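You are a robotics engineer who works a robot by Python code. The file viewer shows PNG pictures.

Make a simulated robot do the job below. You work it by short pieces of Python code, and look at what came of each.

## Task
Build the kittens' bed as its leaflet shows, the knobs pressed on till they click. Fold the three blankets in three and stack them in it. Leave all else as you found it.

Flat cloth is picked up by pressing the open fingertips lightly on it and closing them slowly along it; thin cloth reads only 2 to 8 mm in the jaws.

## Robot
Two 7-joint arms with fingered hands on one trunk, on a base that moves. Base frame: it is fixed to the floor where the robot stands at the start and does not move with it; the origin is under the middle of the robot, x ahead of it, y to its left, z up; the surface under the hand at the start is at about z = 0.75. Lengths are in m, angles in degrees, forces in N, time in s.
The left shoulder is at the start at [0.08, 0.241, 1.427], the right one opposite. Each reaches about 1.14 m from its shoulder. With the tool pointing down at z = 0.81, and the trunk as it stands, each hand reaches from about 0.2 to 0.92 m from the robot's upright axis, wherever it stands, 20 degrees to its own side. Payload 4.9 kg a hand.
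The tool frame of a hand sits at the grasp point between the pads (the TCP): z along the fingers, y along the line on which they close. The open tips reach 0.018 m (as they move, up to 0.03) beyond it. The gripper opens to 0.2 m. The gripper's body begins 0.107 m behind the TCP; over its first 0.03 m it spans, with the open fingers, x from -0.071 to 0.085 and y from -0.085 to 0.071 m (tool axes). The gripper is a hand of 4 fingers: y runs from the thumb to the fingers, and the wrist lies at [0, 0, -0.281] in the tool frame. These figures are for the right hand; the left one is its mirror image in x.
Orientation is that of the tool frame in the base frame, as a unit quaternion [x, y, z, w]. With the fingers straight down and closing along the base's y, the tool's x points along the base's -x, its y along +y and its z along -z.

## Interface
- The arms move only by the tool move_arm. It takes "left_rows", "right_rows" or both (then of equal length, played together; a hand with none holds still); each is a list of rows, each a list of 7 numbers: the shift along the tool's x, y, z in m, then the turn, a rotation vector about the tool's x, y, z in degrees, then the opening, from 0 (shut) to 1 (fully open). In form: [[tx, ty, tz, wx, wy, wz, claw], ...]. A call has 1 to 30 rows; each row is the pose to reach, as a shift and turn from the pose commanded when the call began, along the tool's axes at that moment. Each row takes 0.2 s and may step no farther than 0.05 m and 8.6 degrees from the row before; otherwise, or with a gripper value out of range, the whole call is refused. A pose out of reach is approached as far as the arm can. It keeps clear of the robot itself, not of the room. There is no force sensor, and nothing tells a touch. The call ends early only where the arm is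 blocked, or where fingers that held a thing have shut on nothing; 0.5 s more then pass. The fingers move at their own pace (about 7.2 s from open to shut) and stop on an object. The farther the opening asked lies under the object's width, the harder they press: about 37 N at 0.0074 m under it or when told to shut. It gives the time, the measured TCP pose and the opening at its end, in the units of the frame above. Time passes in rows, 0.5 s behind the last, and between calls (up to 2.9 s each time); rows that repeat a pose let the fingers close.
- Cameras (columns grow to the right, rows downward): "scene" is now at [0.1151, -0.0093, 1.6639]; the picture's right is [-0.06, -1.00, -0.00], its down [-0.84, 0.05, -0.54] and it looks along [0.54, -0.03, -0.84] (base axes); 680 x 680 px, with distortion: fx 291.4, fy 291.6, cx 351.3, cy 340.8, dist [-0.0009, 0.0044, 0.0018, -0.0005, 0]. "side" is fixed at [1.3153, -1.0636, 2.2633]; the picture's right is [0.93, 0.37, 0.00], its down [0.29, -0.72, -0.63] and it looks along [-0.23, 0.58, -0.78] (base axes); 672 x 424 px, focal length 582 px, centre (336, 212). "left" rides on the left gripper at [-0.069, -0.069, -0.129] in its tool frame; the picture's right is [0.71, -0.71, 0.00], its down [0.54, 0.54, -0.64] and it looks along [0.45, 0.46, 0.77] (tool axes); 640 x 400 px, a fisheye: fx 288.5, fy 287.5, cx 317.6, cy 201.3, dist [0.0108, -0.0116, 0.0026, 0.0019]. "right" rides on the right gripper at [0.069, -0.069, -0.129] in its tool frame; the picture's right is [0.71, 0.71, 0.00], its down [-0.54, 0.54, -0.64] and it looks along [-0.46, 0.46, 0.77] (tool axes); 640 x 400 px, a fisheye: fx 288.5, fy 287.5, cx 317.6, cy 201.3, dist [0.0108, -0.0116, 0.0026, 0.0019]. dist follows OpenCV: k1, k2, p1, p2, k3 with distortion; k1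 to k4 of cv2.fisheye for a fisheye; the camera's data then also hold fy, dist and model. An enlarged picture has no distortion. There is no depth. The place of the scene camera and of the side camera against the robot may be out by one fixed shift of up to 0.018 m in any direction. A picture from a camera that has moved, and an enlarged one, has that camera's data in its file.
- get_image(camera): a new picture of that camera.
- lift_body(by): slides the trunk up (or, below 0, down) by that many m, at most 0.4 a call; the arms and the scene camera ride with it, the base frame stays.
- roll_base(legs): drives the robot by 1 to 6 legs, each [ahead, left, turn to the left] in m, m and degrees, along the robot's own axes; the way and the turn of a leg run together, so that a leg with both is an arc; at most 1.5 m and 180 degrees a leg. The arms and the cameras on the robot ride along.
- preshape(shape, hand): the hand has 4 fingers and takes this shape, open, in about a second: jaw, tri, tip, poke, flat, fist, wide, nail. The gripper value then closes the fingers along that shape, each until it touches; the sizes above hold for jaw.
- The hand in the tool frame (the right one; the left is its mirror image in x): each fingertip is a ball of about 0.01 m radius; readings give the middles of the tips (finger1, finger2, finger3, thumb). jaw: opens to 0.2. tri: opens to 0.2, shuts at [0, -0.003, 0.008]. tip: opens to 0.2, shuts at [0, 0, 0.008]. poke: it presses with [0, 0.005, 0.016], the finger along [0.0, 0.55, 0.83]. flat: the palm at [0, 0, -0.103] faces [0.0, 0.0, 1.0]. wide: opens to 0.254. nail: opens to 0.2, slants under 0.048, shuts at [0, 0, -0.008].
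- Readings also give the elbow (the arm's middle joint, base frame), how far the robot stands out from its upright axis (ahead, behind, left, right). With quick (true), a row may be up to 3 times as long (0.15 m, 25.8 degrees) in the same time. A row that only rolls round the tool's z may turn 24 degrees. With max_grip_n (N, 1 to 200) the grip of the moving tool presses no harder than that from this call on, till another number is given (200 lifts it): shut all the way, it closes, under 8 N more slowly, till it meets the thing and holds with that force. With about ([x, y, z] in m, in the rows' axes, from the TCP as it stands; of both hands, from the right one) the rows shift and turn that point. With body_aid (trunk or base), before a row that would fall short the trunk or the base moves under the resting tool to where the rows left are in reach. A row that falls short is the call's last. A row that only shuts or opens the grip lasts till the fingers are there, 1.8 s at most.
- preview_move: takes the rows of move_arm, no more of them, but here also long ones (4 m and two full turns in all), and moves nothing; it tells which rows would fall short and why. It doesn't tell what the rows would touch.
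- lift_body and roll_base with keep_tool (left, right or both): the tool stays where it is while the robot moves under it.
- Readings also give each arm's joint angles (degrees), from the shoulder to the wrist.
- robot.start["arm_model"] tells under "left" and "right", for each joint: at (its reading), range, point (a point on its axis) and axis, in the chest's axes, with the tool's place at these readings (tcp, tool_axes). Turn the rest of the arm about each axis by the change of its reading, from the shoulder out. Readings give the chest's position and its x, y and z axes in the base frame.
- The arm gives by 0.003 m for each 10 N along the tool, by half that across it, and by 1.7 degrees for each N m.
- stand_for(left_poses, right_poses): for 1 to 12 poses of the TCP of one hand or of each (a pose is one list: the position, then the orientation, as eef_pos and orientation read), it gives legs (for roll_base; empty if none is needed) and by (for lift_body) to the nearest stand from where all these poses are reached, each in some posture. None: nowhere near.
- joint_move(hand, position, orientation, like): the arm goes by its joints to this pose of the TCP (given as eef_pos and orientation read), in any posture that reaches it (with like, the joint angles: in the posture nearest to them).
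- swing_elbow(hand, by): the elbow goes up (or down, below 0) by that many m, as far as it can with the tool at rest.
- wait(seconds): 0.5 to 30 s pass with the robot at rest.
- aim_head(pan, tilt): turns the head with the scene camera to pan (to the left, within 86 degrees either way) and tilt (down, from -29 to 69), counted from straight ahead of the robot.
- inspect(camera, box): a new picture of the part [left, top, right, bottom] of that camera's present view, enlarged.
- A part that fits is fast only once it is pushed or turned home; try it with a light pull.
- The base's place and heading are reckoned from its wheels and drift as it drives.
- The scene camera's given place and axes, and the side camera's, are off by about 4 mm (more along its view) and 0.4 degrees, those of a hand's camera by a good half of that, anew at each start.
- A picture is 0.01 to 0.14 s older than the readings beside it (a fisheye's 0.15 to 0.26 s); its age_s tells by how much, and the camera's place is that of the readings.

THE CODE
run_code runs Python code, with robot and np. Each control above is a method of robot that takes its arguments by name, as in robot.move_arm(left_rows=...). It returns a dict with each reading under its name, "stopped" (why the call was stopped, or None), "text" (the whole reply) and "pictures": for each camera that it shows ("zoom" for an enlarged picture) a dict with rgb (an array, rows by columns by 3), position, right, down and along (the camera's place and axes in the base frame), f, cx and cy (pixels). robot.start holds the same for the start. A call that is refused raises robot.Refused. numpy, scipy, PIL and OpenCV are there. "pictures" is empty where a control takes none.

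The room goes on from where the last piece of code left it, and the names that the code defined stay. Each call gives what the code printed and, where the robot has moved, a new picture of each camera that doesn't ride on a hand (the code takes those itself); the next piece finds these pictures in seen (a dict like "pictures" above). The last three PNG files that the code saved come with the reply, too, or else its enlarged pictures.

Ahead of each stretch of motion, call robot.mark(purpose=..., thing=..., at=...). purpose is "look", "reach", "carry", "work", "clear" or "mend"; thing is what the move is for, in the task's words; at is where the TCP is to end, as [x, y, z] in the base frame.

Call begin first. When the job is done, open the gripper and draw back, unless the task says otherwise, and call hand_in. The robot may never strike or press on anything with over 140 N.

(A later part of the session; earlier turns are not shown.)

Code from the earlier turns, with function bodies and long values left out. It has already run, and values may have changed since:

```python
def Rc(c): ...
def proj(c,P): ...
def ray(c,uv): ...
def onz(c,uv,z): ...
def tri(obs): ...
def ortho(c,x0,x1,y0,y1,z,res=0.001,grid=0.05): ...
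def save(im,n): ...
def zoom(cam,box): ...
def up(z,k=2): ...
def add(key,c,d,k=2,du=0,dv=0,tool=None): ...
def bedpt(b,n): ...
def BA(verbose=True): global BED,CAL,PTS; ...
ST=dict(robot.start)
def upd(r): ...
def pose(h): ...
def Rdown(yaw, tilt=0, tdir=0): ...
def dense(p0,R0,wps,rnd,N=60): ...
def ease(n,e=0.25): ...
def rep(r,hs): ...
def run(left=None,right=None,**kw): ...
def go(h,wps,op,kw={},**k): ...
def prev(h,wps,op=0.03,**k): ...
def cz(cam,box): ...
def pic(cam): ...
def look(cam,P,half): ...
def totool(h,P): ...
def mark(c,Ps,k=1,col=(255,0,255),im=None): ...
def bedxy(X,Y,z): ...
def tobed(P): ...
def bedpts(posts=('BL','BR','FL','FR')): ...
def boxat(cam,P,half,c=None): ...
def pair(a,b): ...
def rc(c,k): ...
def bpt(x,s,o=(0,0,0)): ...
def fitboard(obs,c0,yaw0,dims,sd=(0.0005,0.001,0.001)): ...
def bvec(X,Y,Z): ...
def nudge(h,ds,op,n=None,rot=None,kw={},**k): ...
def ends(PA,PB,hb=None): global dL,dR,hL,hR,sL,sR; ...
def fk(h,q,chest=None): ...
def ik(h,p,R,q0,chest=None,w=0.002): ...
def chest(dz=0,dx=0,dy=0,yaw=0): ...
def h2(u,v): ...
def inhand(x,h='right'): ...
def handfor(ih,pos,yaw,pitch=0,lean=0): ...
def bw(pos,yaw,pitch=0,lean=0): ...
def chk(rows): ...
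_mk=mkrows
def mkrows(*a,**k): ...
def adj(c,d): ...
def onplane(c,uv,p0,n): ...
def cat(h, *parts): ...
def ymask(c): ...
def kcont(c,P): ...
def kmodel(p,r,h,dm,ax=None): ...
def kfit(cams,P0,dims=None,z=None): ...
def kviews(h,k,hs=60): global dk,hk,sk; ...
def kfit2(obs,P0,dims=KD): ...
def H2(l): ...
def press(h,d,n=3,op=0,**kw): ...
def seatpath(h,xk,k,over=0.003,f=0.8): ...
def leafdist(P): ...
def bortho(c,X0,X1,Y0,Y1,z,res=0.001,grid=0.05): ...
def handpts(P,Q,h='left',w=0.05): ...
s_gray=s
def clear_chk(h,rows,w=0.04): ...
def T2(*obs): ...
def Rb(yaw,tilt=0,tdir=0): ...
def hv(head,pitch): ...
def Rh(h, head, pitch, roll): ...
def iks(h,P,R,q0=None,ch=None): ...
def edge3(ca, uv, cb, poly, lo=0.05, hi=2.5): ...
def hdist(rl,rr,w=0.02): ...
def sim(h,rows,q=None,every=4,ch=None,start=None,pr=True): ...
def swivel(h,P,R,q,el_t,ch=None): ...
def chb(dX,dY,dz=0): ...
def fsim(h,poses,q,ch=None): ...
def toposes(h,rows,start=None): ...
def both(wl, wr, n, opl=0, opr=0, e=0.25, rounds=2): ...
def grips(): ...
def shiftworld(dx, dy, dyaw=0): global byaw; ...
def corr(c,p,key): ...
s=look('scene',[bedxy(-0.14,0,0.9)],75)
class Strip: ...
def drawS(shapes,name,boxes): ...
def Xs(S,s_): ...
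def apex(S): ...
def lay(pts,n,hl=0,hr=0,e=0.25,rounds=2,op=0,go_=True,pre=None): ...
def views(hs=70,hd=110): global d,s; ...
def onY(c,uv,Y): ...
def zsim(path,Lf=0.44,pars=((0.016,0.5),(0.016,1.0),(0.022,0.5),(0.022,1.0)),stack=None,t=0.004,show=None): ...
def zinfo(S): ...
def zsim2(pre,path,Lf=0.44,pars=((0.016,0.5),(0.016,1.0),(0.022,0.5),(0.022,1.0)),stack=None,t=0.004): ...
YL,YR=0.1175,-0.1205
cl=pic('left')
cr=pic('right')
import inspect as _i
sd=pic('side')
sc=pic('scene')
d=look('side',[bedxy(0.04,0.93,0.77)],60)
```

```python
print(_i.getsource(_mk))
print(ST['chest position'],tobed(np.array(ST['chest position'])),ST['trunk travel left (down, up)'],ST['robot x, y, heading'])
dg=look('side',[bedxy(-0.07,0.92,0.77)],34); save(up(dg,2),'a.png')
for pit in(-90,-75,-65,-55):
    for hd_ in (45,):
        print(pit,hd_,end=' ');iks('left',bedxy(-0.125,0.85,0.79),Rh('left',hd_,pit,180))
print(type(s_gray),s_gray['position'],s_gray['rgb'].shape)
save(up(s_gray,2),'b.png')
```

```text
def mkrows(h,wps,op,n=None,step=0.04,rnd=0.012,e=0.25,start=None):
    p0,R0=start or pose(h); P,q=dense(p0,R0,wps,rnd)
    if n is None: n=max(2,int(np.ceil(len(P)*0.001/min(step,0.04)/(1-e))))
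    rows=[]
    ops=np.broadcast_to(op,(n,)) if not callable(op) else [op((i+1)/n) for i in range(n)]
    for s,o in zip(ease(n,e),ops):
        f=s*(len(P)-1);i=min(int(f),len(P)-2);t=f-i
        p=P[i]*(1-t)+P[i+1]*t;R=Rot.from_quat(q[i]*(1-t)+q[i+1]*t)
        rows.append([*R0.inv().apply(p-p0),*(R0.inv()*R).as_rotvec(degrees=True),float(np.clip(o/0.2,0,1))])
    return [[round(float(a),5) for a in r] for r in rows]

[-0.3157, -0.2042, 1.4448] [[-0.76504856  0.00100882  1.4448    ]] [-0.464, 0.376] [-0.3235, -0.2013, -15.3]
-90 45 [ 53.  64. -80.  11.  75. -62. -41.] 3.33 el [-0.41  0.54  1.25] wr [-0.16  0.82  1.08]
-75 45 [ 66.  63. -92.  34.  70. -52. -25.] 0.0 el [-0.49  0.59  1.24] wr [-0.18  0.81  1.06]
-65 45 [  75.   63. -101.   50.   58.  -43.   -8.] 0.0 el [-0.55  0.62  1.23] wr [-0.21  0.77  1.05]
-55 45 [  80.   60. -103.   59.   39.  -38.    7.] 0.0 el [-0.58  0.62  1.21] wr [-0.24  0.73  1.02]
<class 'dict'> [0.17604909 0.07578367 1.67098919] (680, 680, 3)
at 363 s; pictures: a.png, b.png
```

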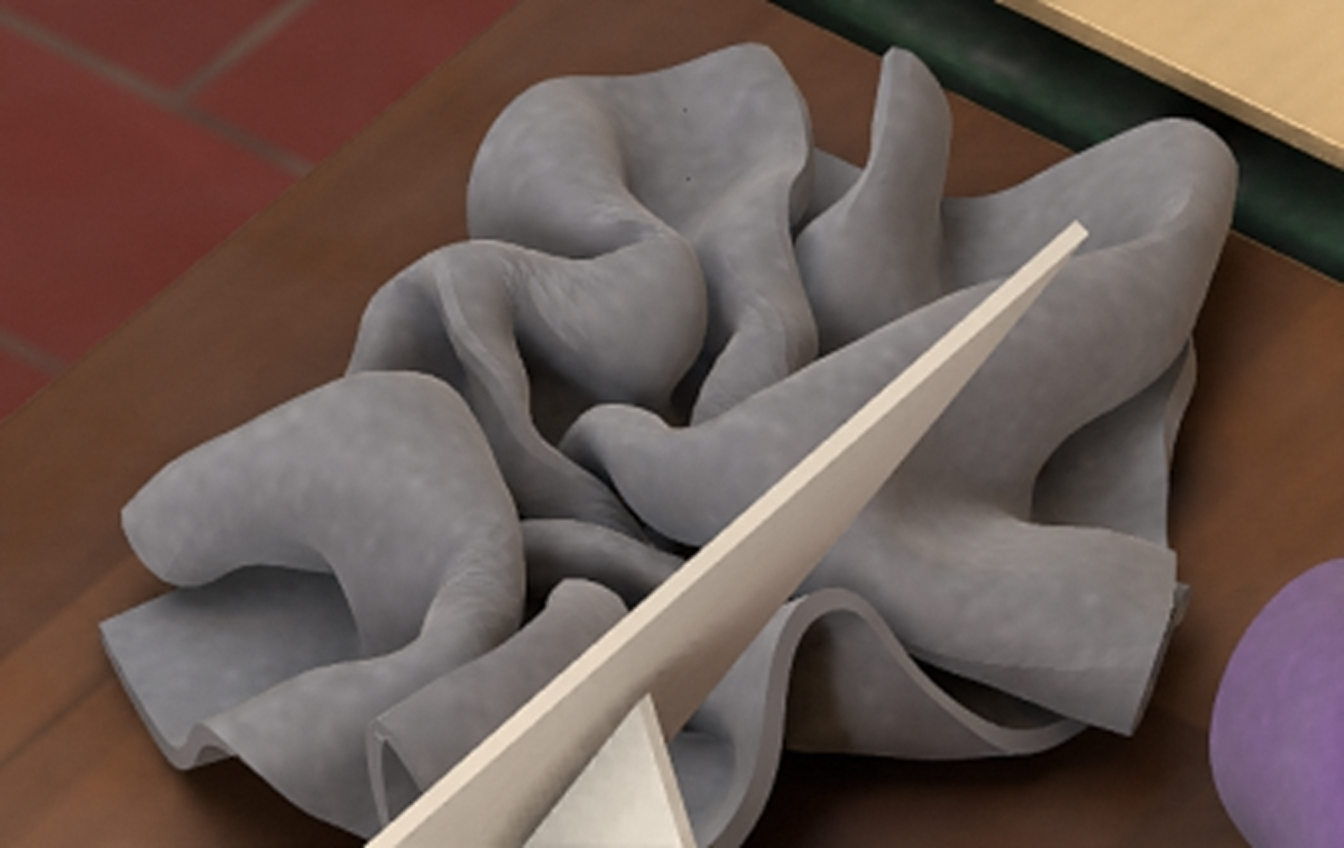

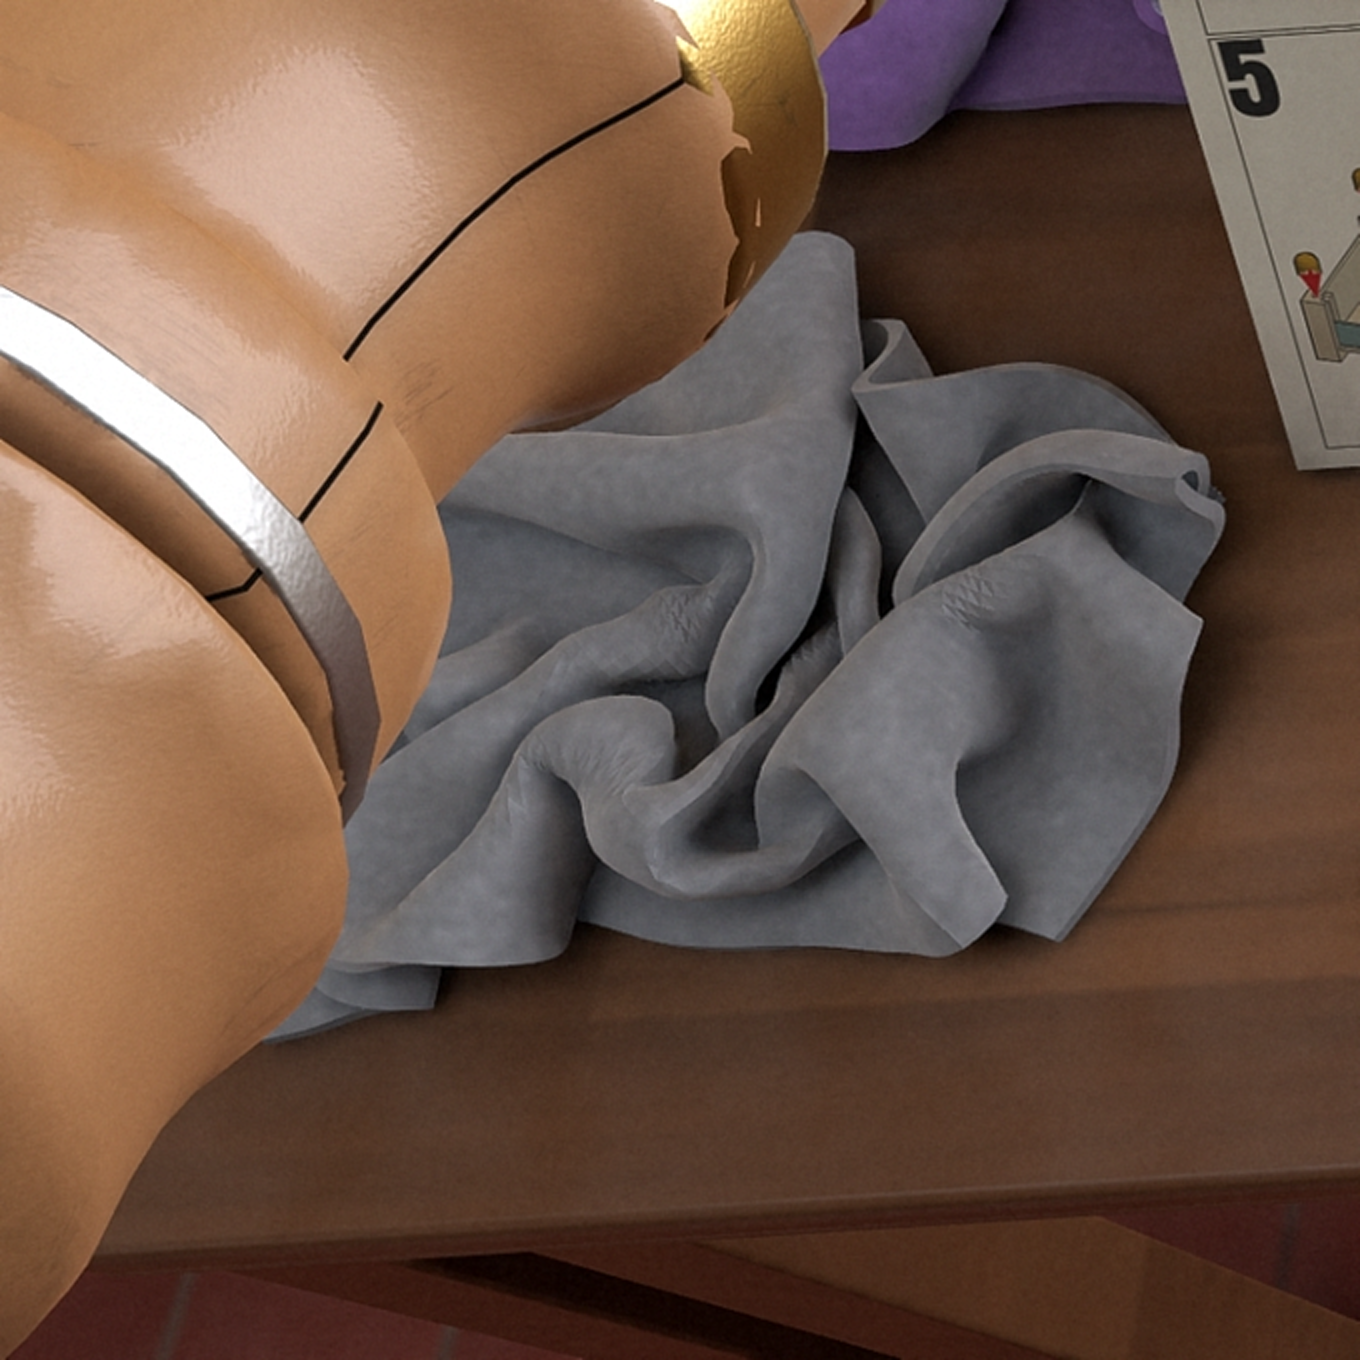

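```python
Pt=tri([(dg,h2(160,540)),(s_gray,h2(980,915))]);Pt=Pt[0] if isinstance(Pt,tuple) else Pt;print(tobed(Pt))
PA=tri([(dg,h2(100,625)),(s_gray,h2(1060,938))]);PA=PA[0] if isinstance(PA,tuple) else PA;print(tobed(PA), tobed(onz(dg,h2(100,625),0.751)))
RGy=Rh('left',48,-70,138)
Pg=bedxy(-0.115,0.855,0.785)
ph=Pg-RGy.apply([0,0,0.13]);print(tobed(ph))
iks('left',Pg,RGy)
wps=[(bedxy(-0.07,0.3,1.02),Rh('left',15,-78,168)),(bedxy(-0.16,0.65,0.99),Rh('left',42,-70,143)),(ph,RGy)]
rows=mkrows('left',wps,0.05,n=26,rnd=0.05);chk(rows);clear_chk('left',rows,0.05)
Q,E=fsim('left',toposes('left',rows),ST['left_joint angles']);print(E,Q[::5].round())
```

```text
[[-0.13195125  0.8375092   0.765     ]]
[[-0.13550945  0.82244071  0.7522    ]] [[-0.13669553  0.82695878  0.751     ]]
[[-0.1447513   0.82195784  0.90716004]]
[ 67.  61. -90.  38.  61. -49.  25.] 0.0 el [-0.5   0.59  1.23] wr [-0.18  0.78  1.05]
step 0.039 5.6
leaf: hand 0.143 forearm 0.359 ik 0.0 [ 83.  65. -91.  71.  53. -66.  39.]
5.254587077570484e-06 [[ 27.  73. -93.  75.  70. -79.   5.]
 [ 42.  73. -95.  93.  65. -82.  21.]
 [ 66.  72. -97. 109.  58. -84.  39.]
 [ 84.  69. -97. 107.  52. -80.  48.]
 [ 87.  67. -94.  86.  52. -71.  45.]
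 [ 83.  66. -92.  71.  54. -65.  39.]]
at 363 s; pictures: none, as the robot has not moved
```

```python
Pt=tri([(dg,h2(400,440)),(s_gray,h2(900,700))]);Pt=Pt[0] if isinstance(Pt,tuple) else Pt;print(tobed(Pt))
Pg=bedxy(-0.095,0.85,0.785)
ph=Pg-RGy.apply([0,0,0.11])
wps=[(bedxy(-0.07,0.3,1.02),Rh('left',15,-78,168)),(bedxy(-0.15,0.65,0.98),Rh('left',42,-70,143)),(ph,RGy)]
rows=mkrows('left',wps,lambda s:0.028+0.027*min(1,s*1.5),n=26,rnd=0.05);chk(rows);clear_chk('left',rows,0.055)
robot.mark(purpose='reach',thing='gray blanket',at=[float(x) for x in Pg])
r=run(left=rows)
hg=boxat('left',[bedxy(-0.08,0.88,0.77)],130); save(up(hg,2),'a.png')
dg2=look('side',[bedxy(-0.09,0.86,0.80)],50); save(up(dg2,2),'b.png')
```

```text
[[-0.08668932  0.85473382  0.7992    ]]
step 0.039 5.7
leaf: hand 0.118 forearm 0.35 ik 0.0 [ 79.  64. -90.  65.  53. -63.  37.]
t 368.8 stopped None
left [0.5238 0.4183 0.888 ] yaw -60.62 z [ 0.29  0.18 -0.94] w 0.0543 J [78.7, 64.6, -90.7, 64.4, 54.2, -62.6, 37.2] el [0.034, 0.352, 1.253]
Traceback (most recent call last):
  File "code183", line 8, in <module>
    hg=boxat('left',[bedxy(-0.08,0.88,0.77)],130); save(up(hg,2),'a.png')
  File "code16", line 4, in boxat
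    c=c or pic(cam); u,v=proj(c,P).mean(0); return cz(cam,[u-half,v-half,u+half,v+half])
                                                   ~~^^^^^^^^^^^^^^^^^^^^^^^^^^^^^^^^^^^
  File "code9", line 59, in cz
    z=zoom(cam,box); c=corr(z,CAL[cam],cam); c['raw']=z; return c
  File "code4", line 56, in zoom
    def zoom(cam,box): return robot.inspect(camera=cam,box=[int(round(b)) for b in box])['pictures']['zoom']
                              ~~~~~~~~~~~~~^^^^^^^^^^^^^^^^^^^^^^^^^^^^^^^^^^^^^^^^^^^^^
Refused: -4 is not a number from 0 to 400
at 369 s; pictures: scene, side
```

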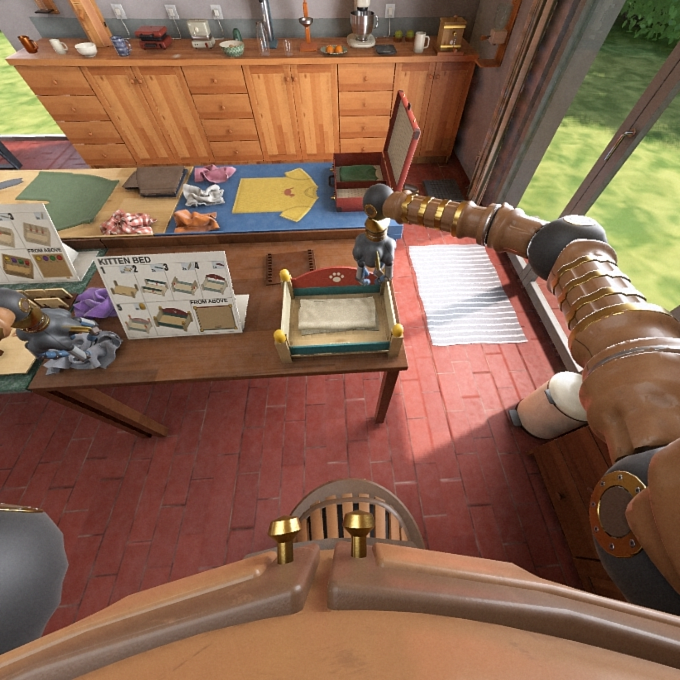

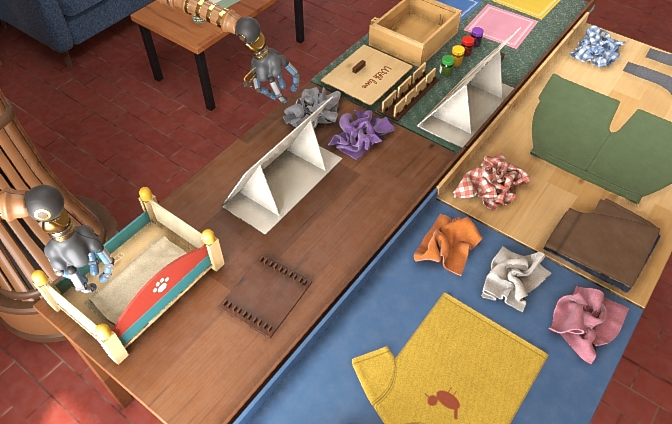

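```python
def boxat(cam,P,half,c=None):
    c=c or pic(cam); u,v=proj(c,P).mean(0); H,W=c['rgb'].shape[:2]
    u=np.clip(u,half,W-half);v=np.clip(v,half,H-half); return cz(cam,[u-half,v-half,u+half,v+half])
hg=boxat('left',[bedxy(-0.08,0.88,0.77)],120); save(up(hg,2),'a.png')
sg2=look('scene',[bedxy(-0.08,0.88,0.77)],45); save(up(sg2,2),'b.png')
```

```text
at 369 s; pictures: a.png, b.png
```

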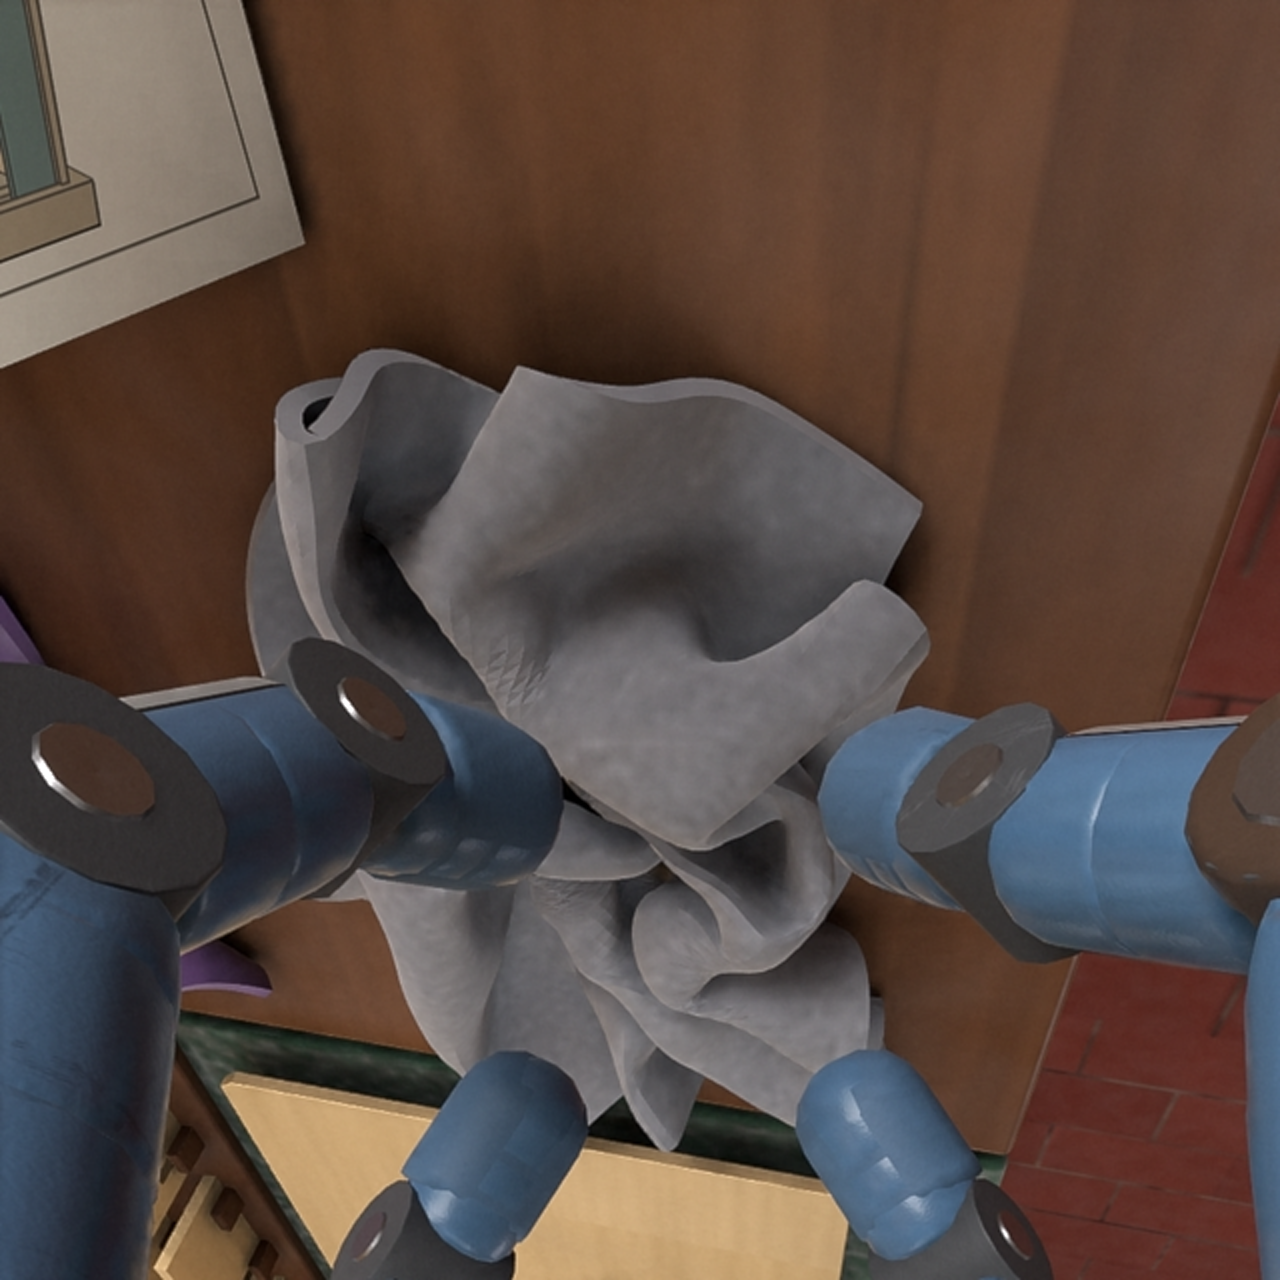

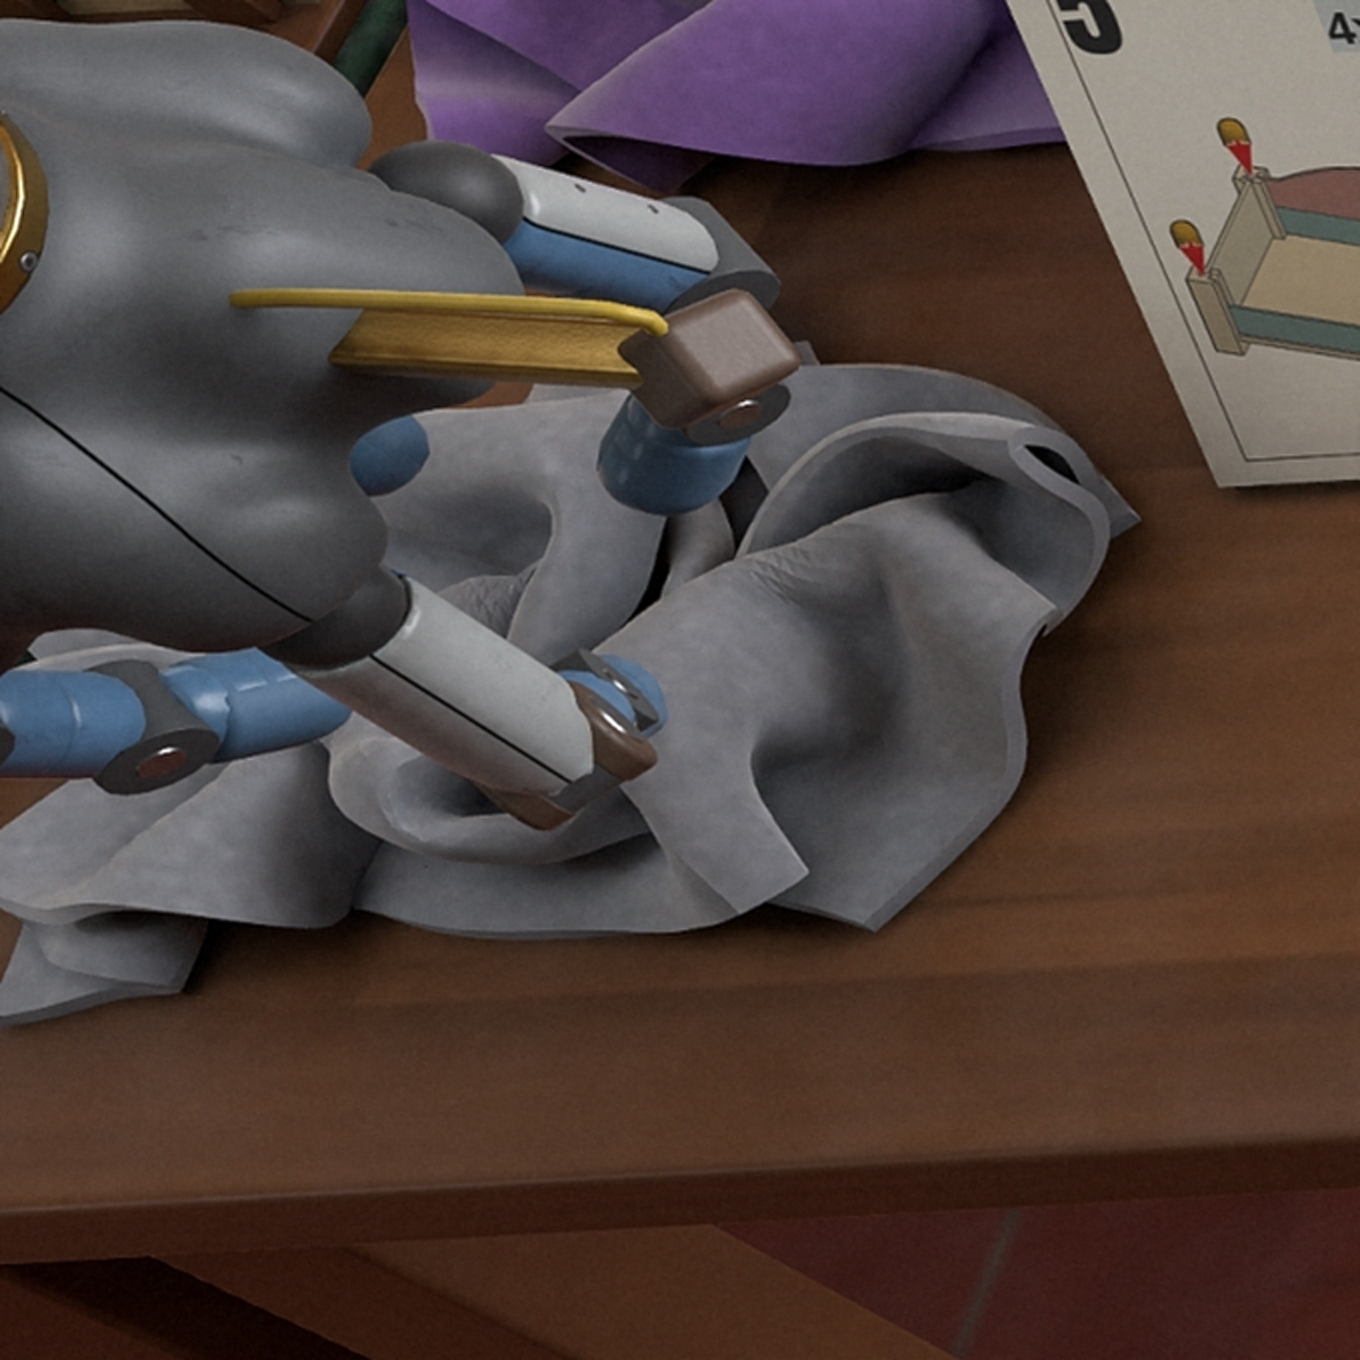

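```python
Pf=T2((hg,(660,720)),(dg,(400,440)))
Pg=bedxy(-0.091,0.857,0.788)
robot.mark(purpose='reach',thing='gray blanket',at=[float(x) for x in Pg])
rows=mkrows('left',[(Pg,RGy)],0.055,n=8)
rows+= [rows[-1][:6]+[0.0]]*2
r=run(left=rows,max_grip_n=25)
a=boxat('left',[pose('left')[0]],100); save(up(a,2),'a.png')
```

```text
[[-0.0878  0.8585  0.7956]] [array([-4., 25.]), array([-13.,  23.])]
t 373.7 stopped None
left [0.5602 0.4441 0.7881] yaw -60.17 z [ 0.287  0.189 -0.939] w 0.0056 J [60.6, 60.6, -84.2, 28.5, 61.5, -48.0, 20.4] el [0.121, 0.259, 1.23]
at 374 s; pictures: scene, side, a.png
```

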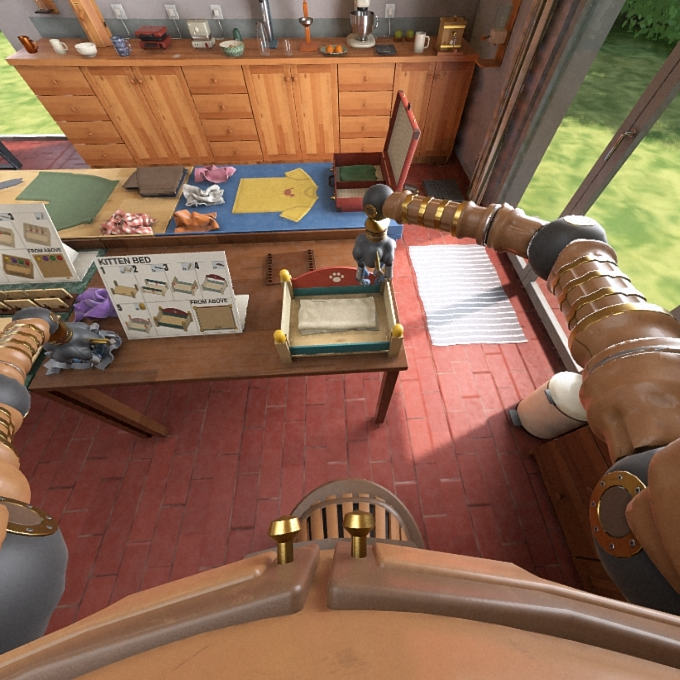

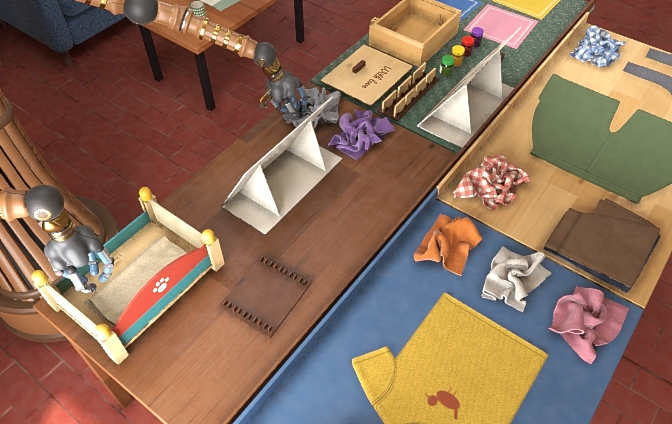

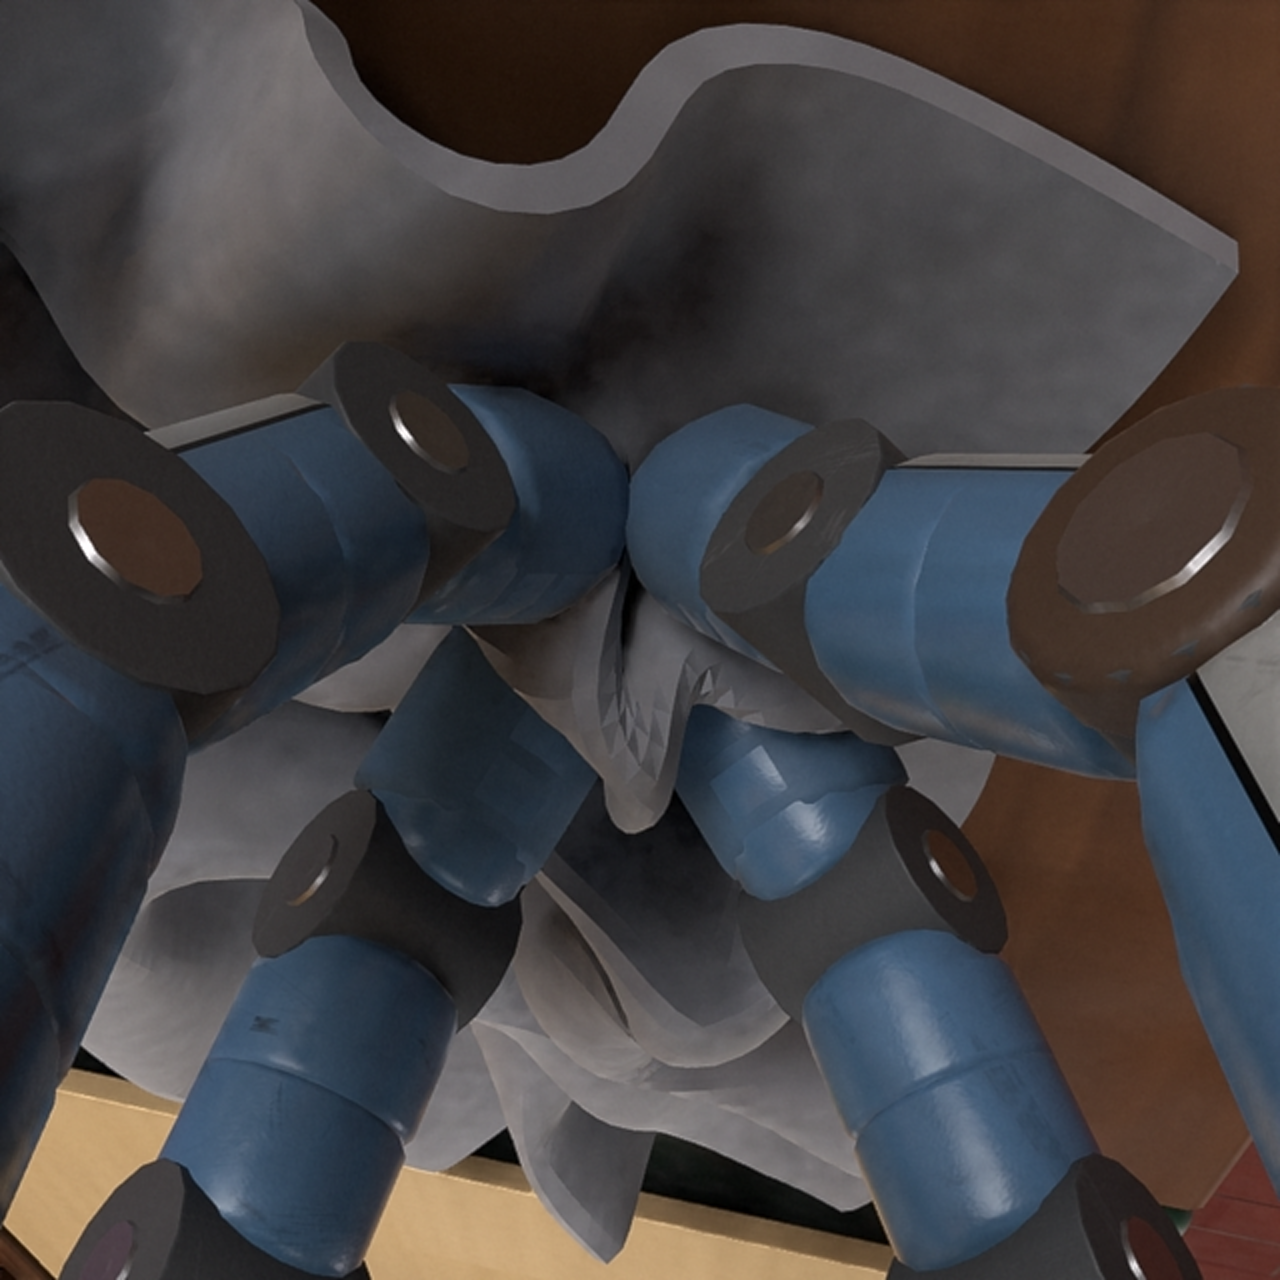

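```python
wps=[(bedxy(-0.10,0.85,1.05),Rh('left',42,-66,142)),(bedxy(-0.10,0.80,1.25),Rh('left',30,-58,150)),(bedxy(-0.09,0.66,1.40),Rh('left',15,-50,160))]
rows=mkrows('left',wps,0,n=26,rnd=0.05,e=0.3);chk(rows)
Q,E=fsim('left',toposes('left',rows),ST['left_joint angles']);print(E,Q[::5].round(),Q[-1].round())
assert E<0.002
robot.mark(purpose='carry',thing='gray blanket',at=[float(x) for x in wps[-1][0]])
r=run(left=rows)
pc=pose('left')[0]-[0,0,0.22]
s=look('scene',[pc],120); d=look('side',[pc],110); save(up(s,2),'a.png');save(up(d,2),'b.png')
```

```text
step 0.037 4.3
8.908291139272536e-06 [[ 62.  61. -85.  31.  61. -49.  22.]
 [ 72.  65. -88.  52.  56. -57.  29.]
 [ 82.  74. -86.  74.  59. -69.  28.]
 [ 88.  84. -80.  90.  66. -73.  19.]
 [ 90.  90. -73. 102.  73. -75.  11.]
 [ 89.  92. -69. 106.  76. -75.   7.]] [ 89.  92. -69. 106.  76. -75.   7.]
t 380.1 stopped None
left [0.5069 0.2542 1.3998] yaw -121.39 z [ 0.643 -0.006 -0.766] w 0.0053 J [90.2, 92.9, -69.6, 105.7, 77.7, -74.2, 6.9] el [-0.031, 0.43, 1.48]
at 381 s; pictures: scene, side, a.png, b.png
```

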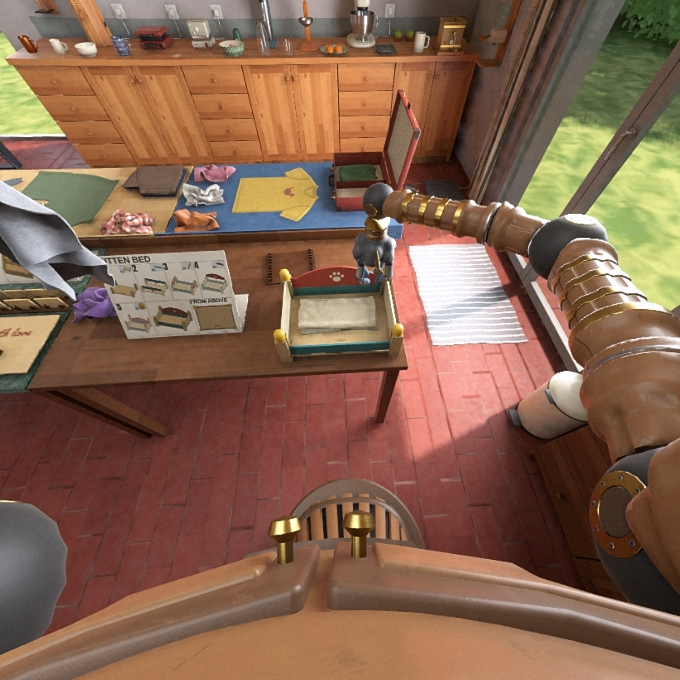

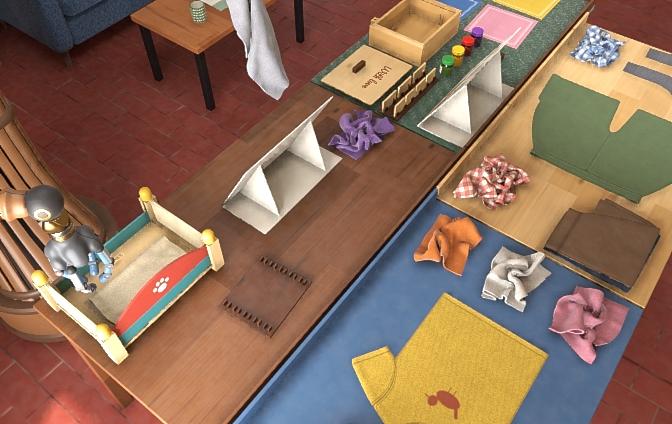

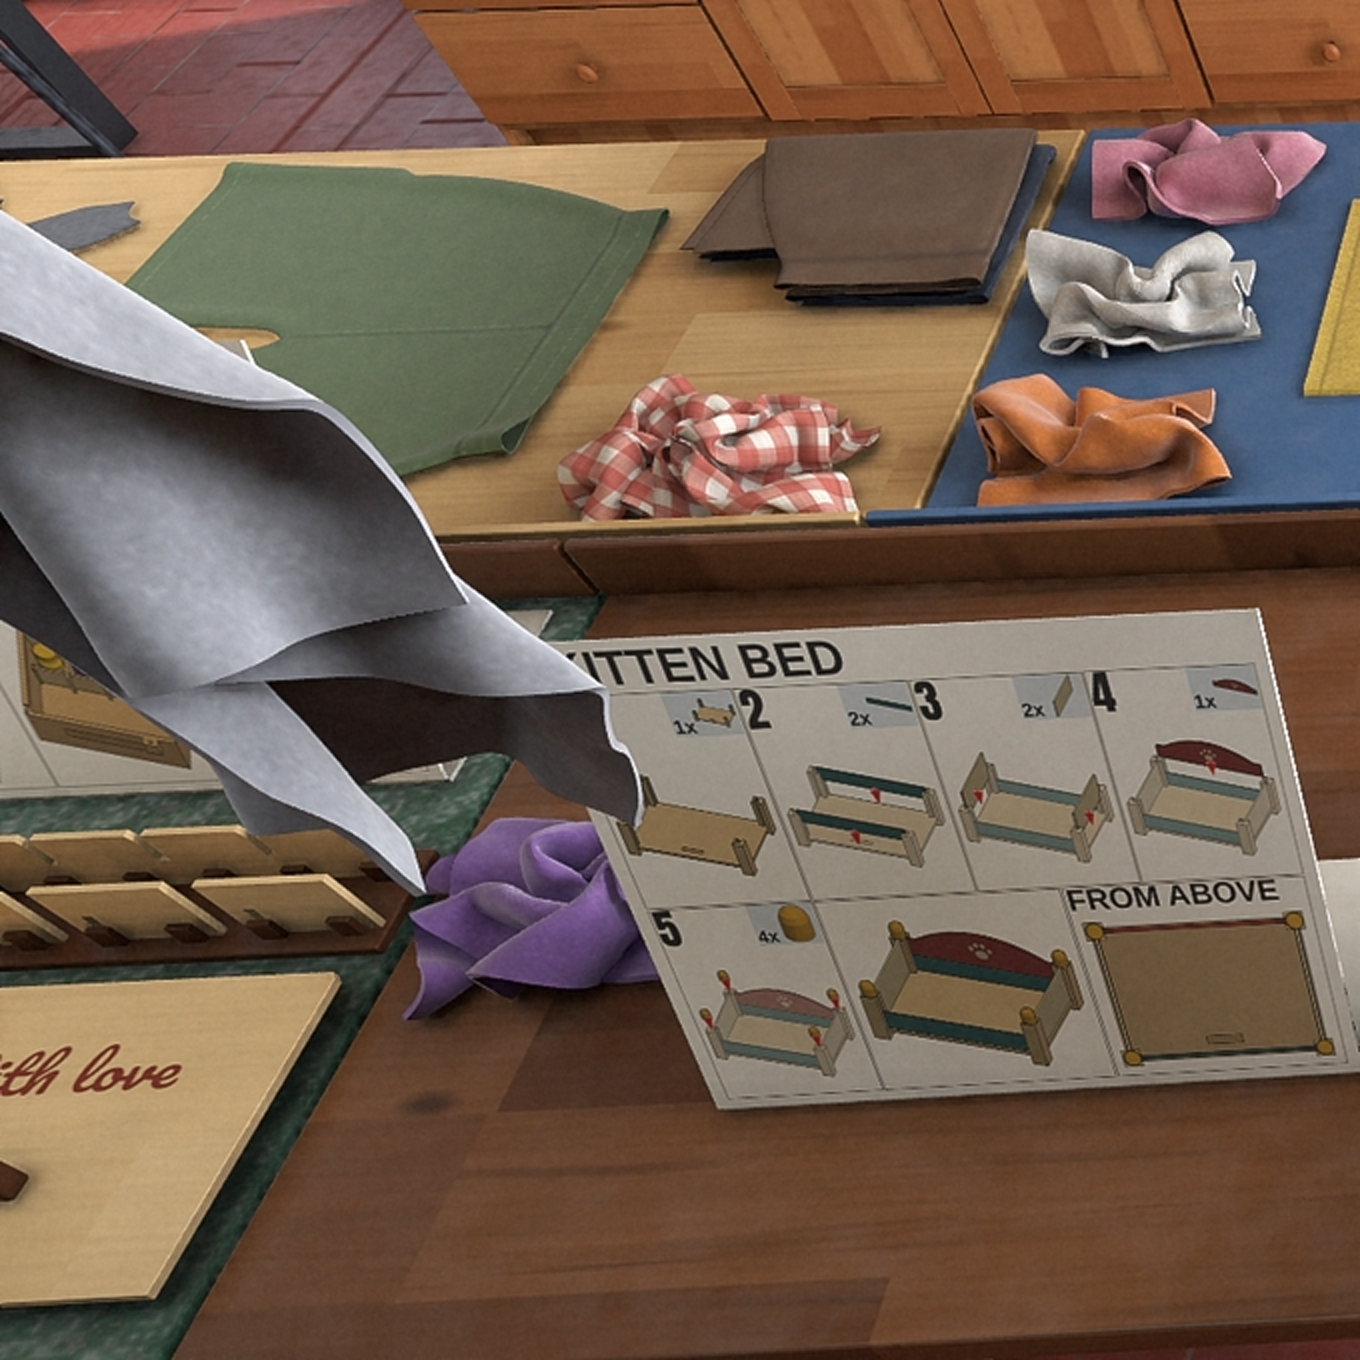

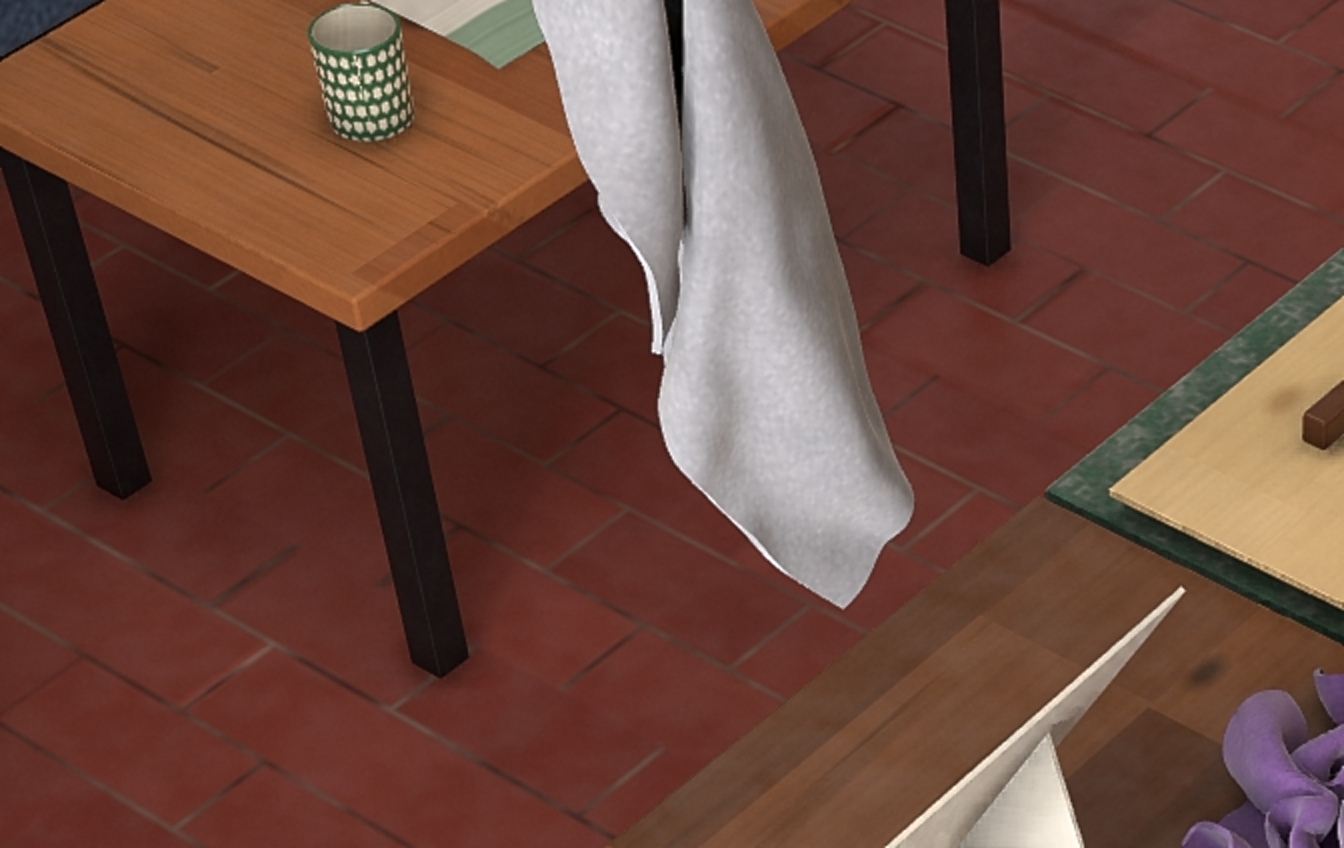

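```python
s=look('scene',[pc],120); d=look('side',[pc],110)
Bg=T2((s,(466,602)),(d,(660,353)))
Cg=T2((s,(638,826)),(d,(845,607)))
print(tobed(pose('left')[0]))
hl_=pic('left'); save(up(hl_,2),'c.png');save(up(s,2),'a.png');save(up(d,2),'b.png')
```

```text
[[-0.0528  0.6092  1.1864]] [array([3., 1.]), array([ 0., -2.])]
[[-0.0092  0.6755  1.0035]] [array([ 1., -0.]), array([ 0., -2.])]
[[-0.09216291  0.65981548  1.3998    ]]
at 381 s; pictures: c.png, a.png, b.png
```

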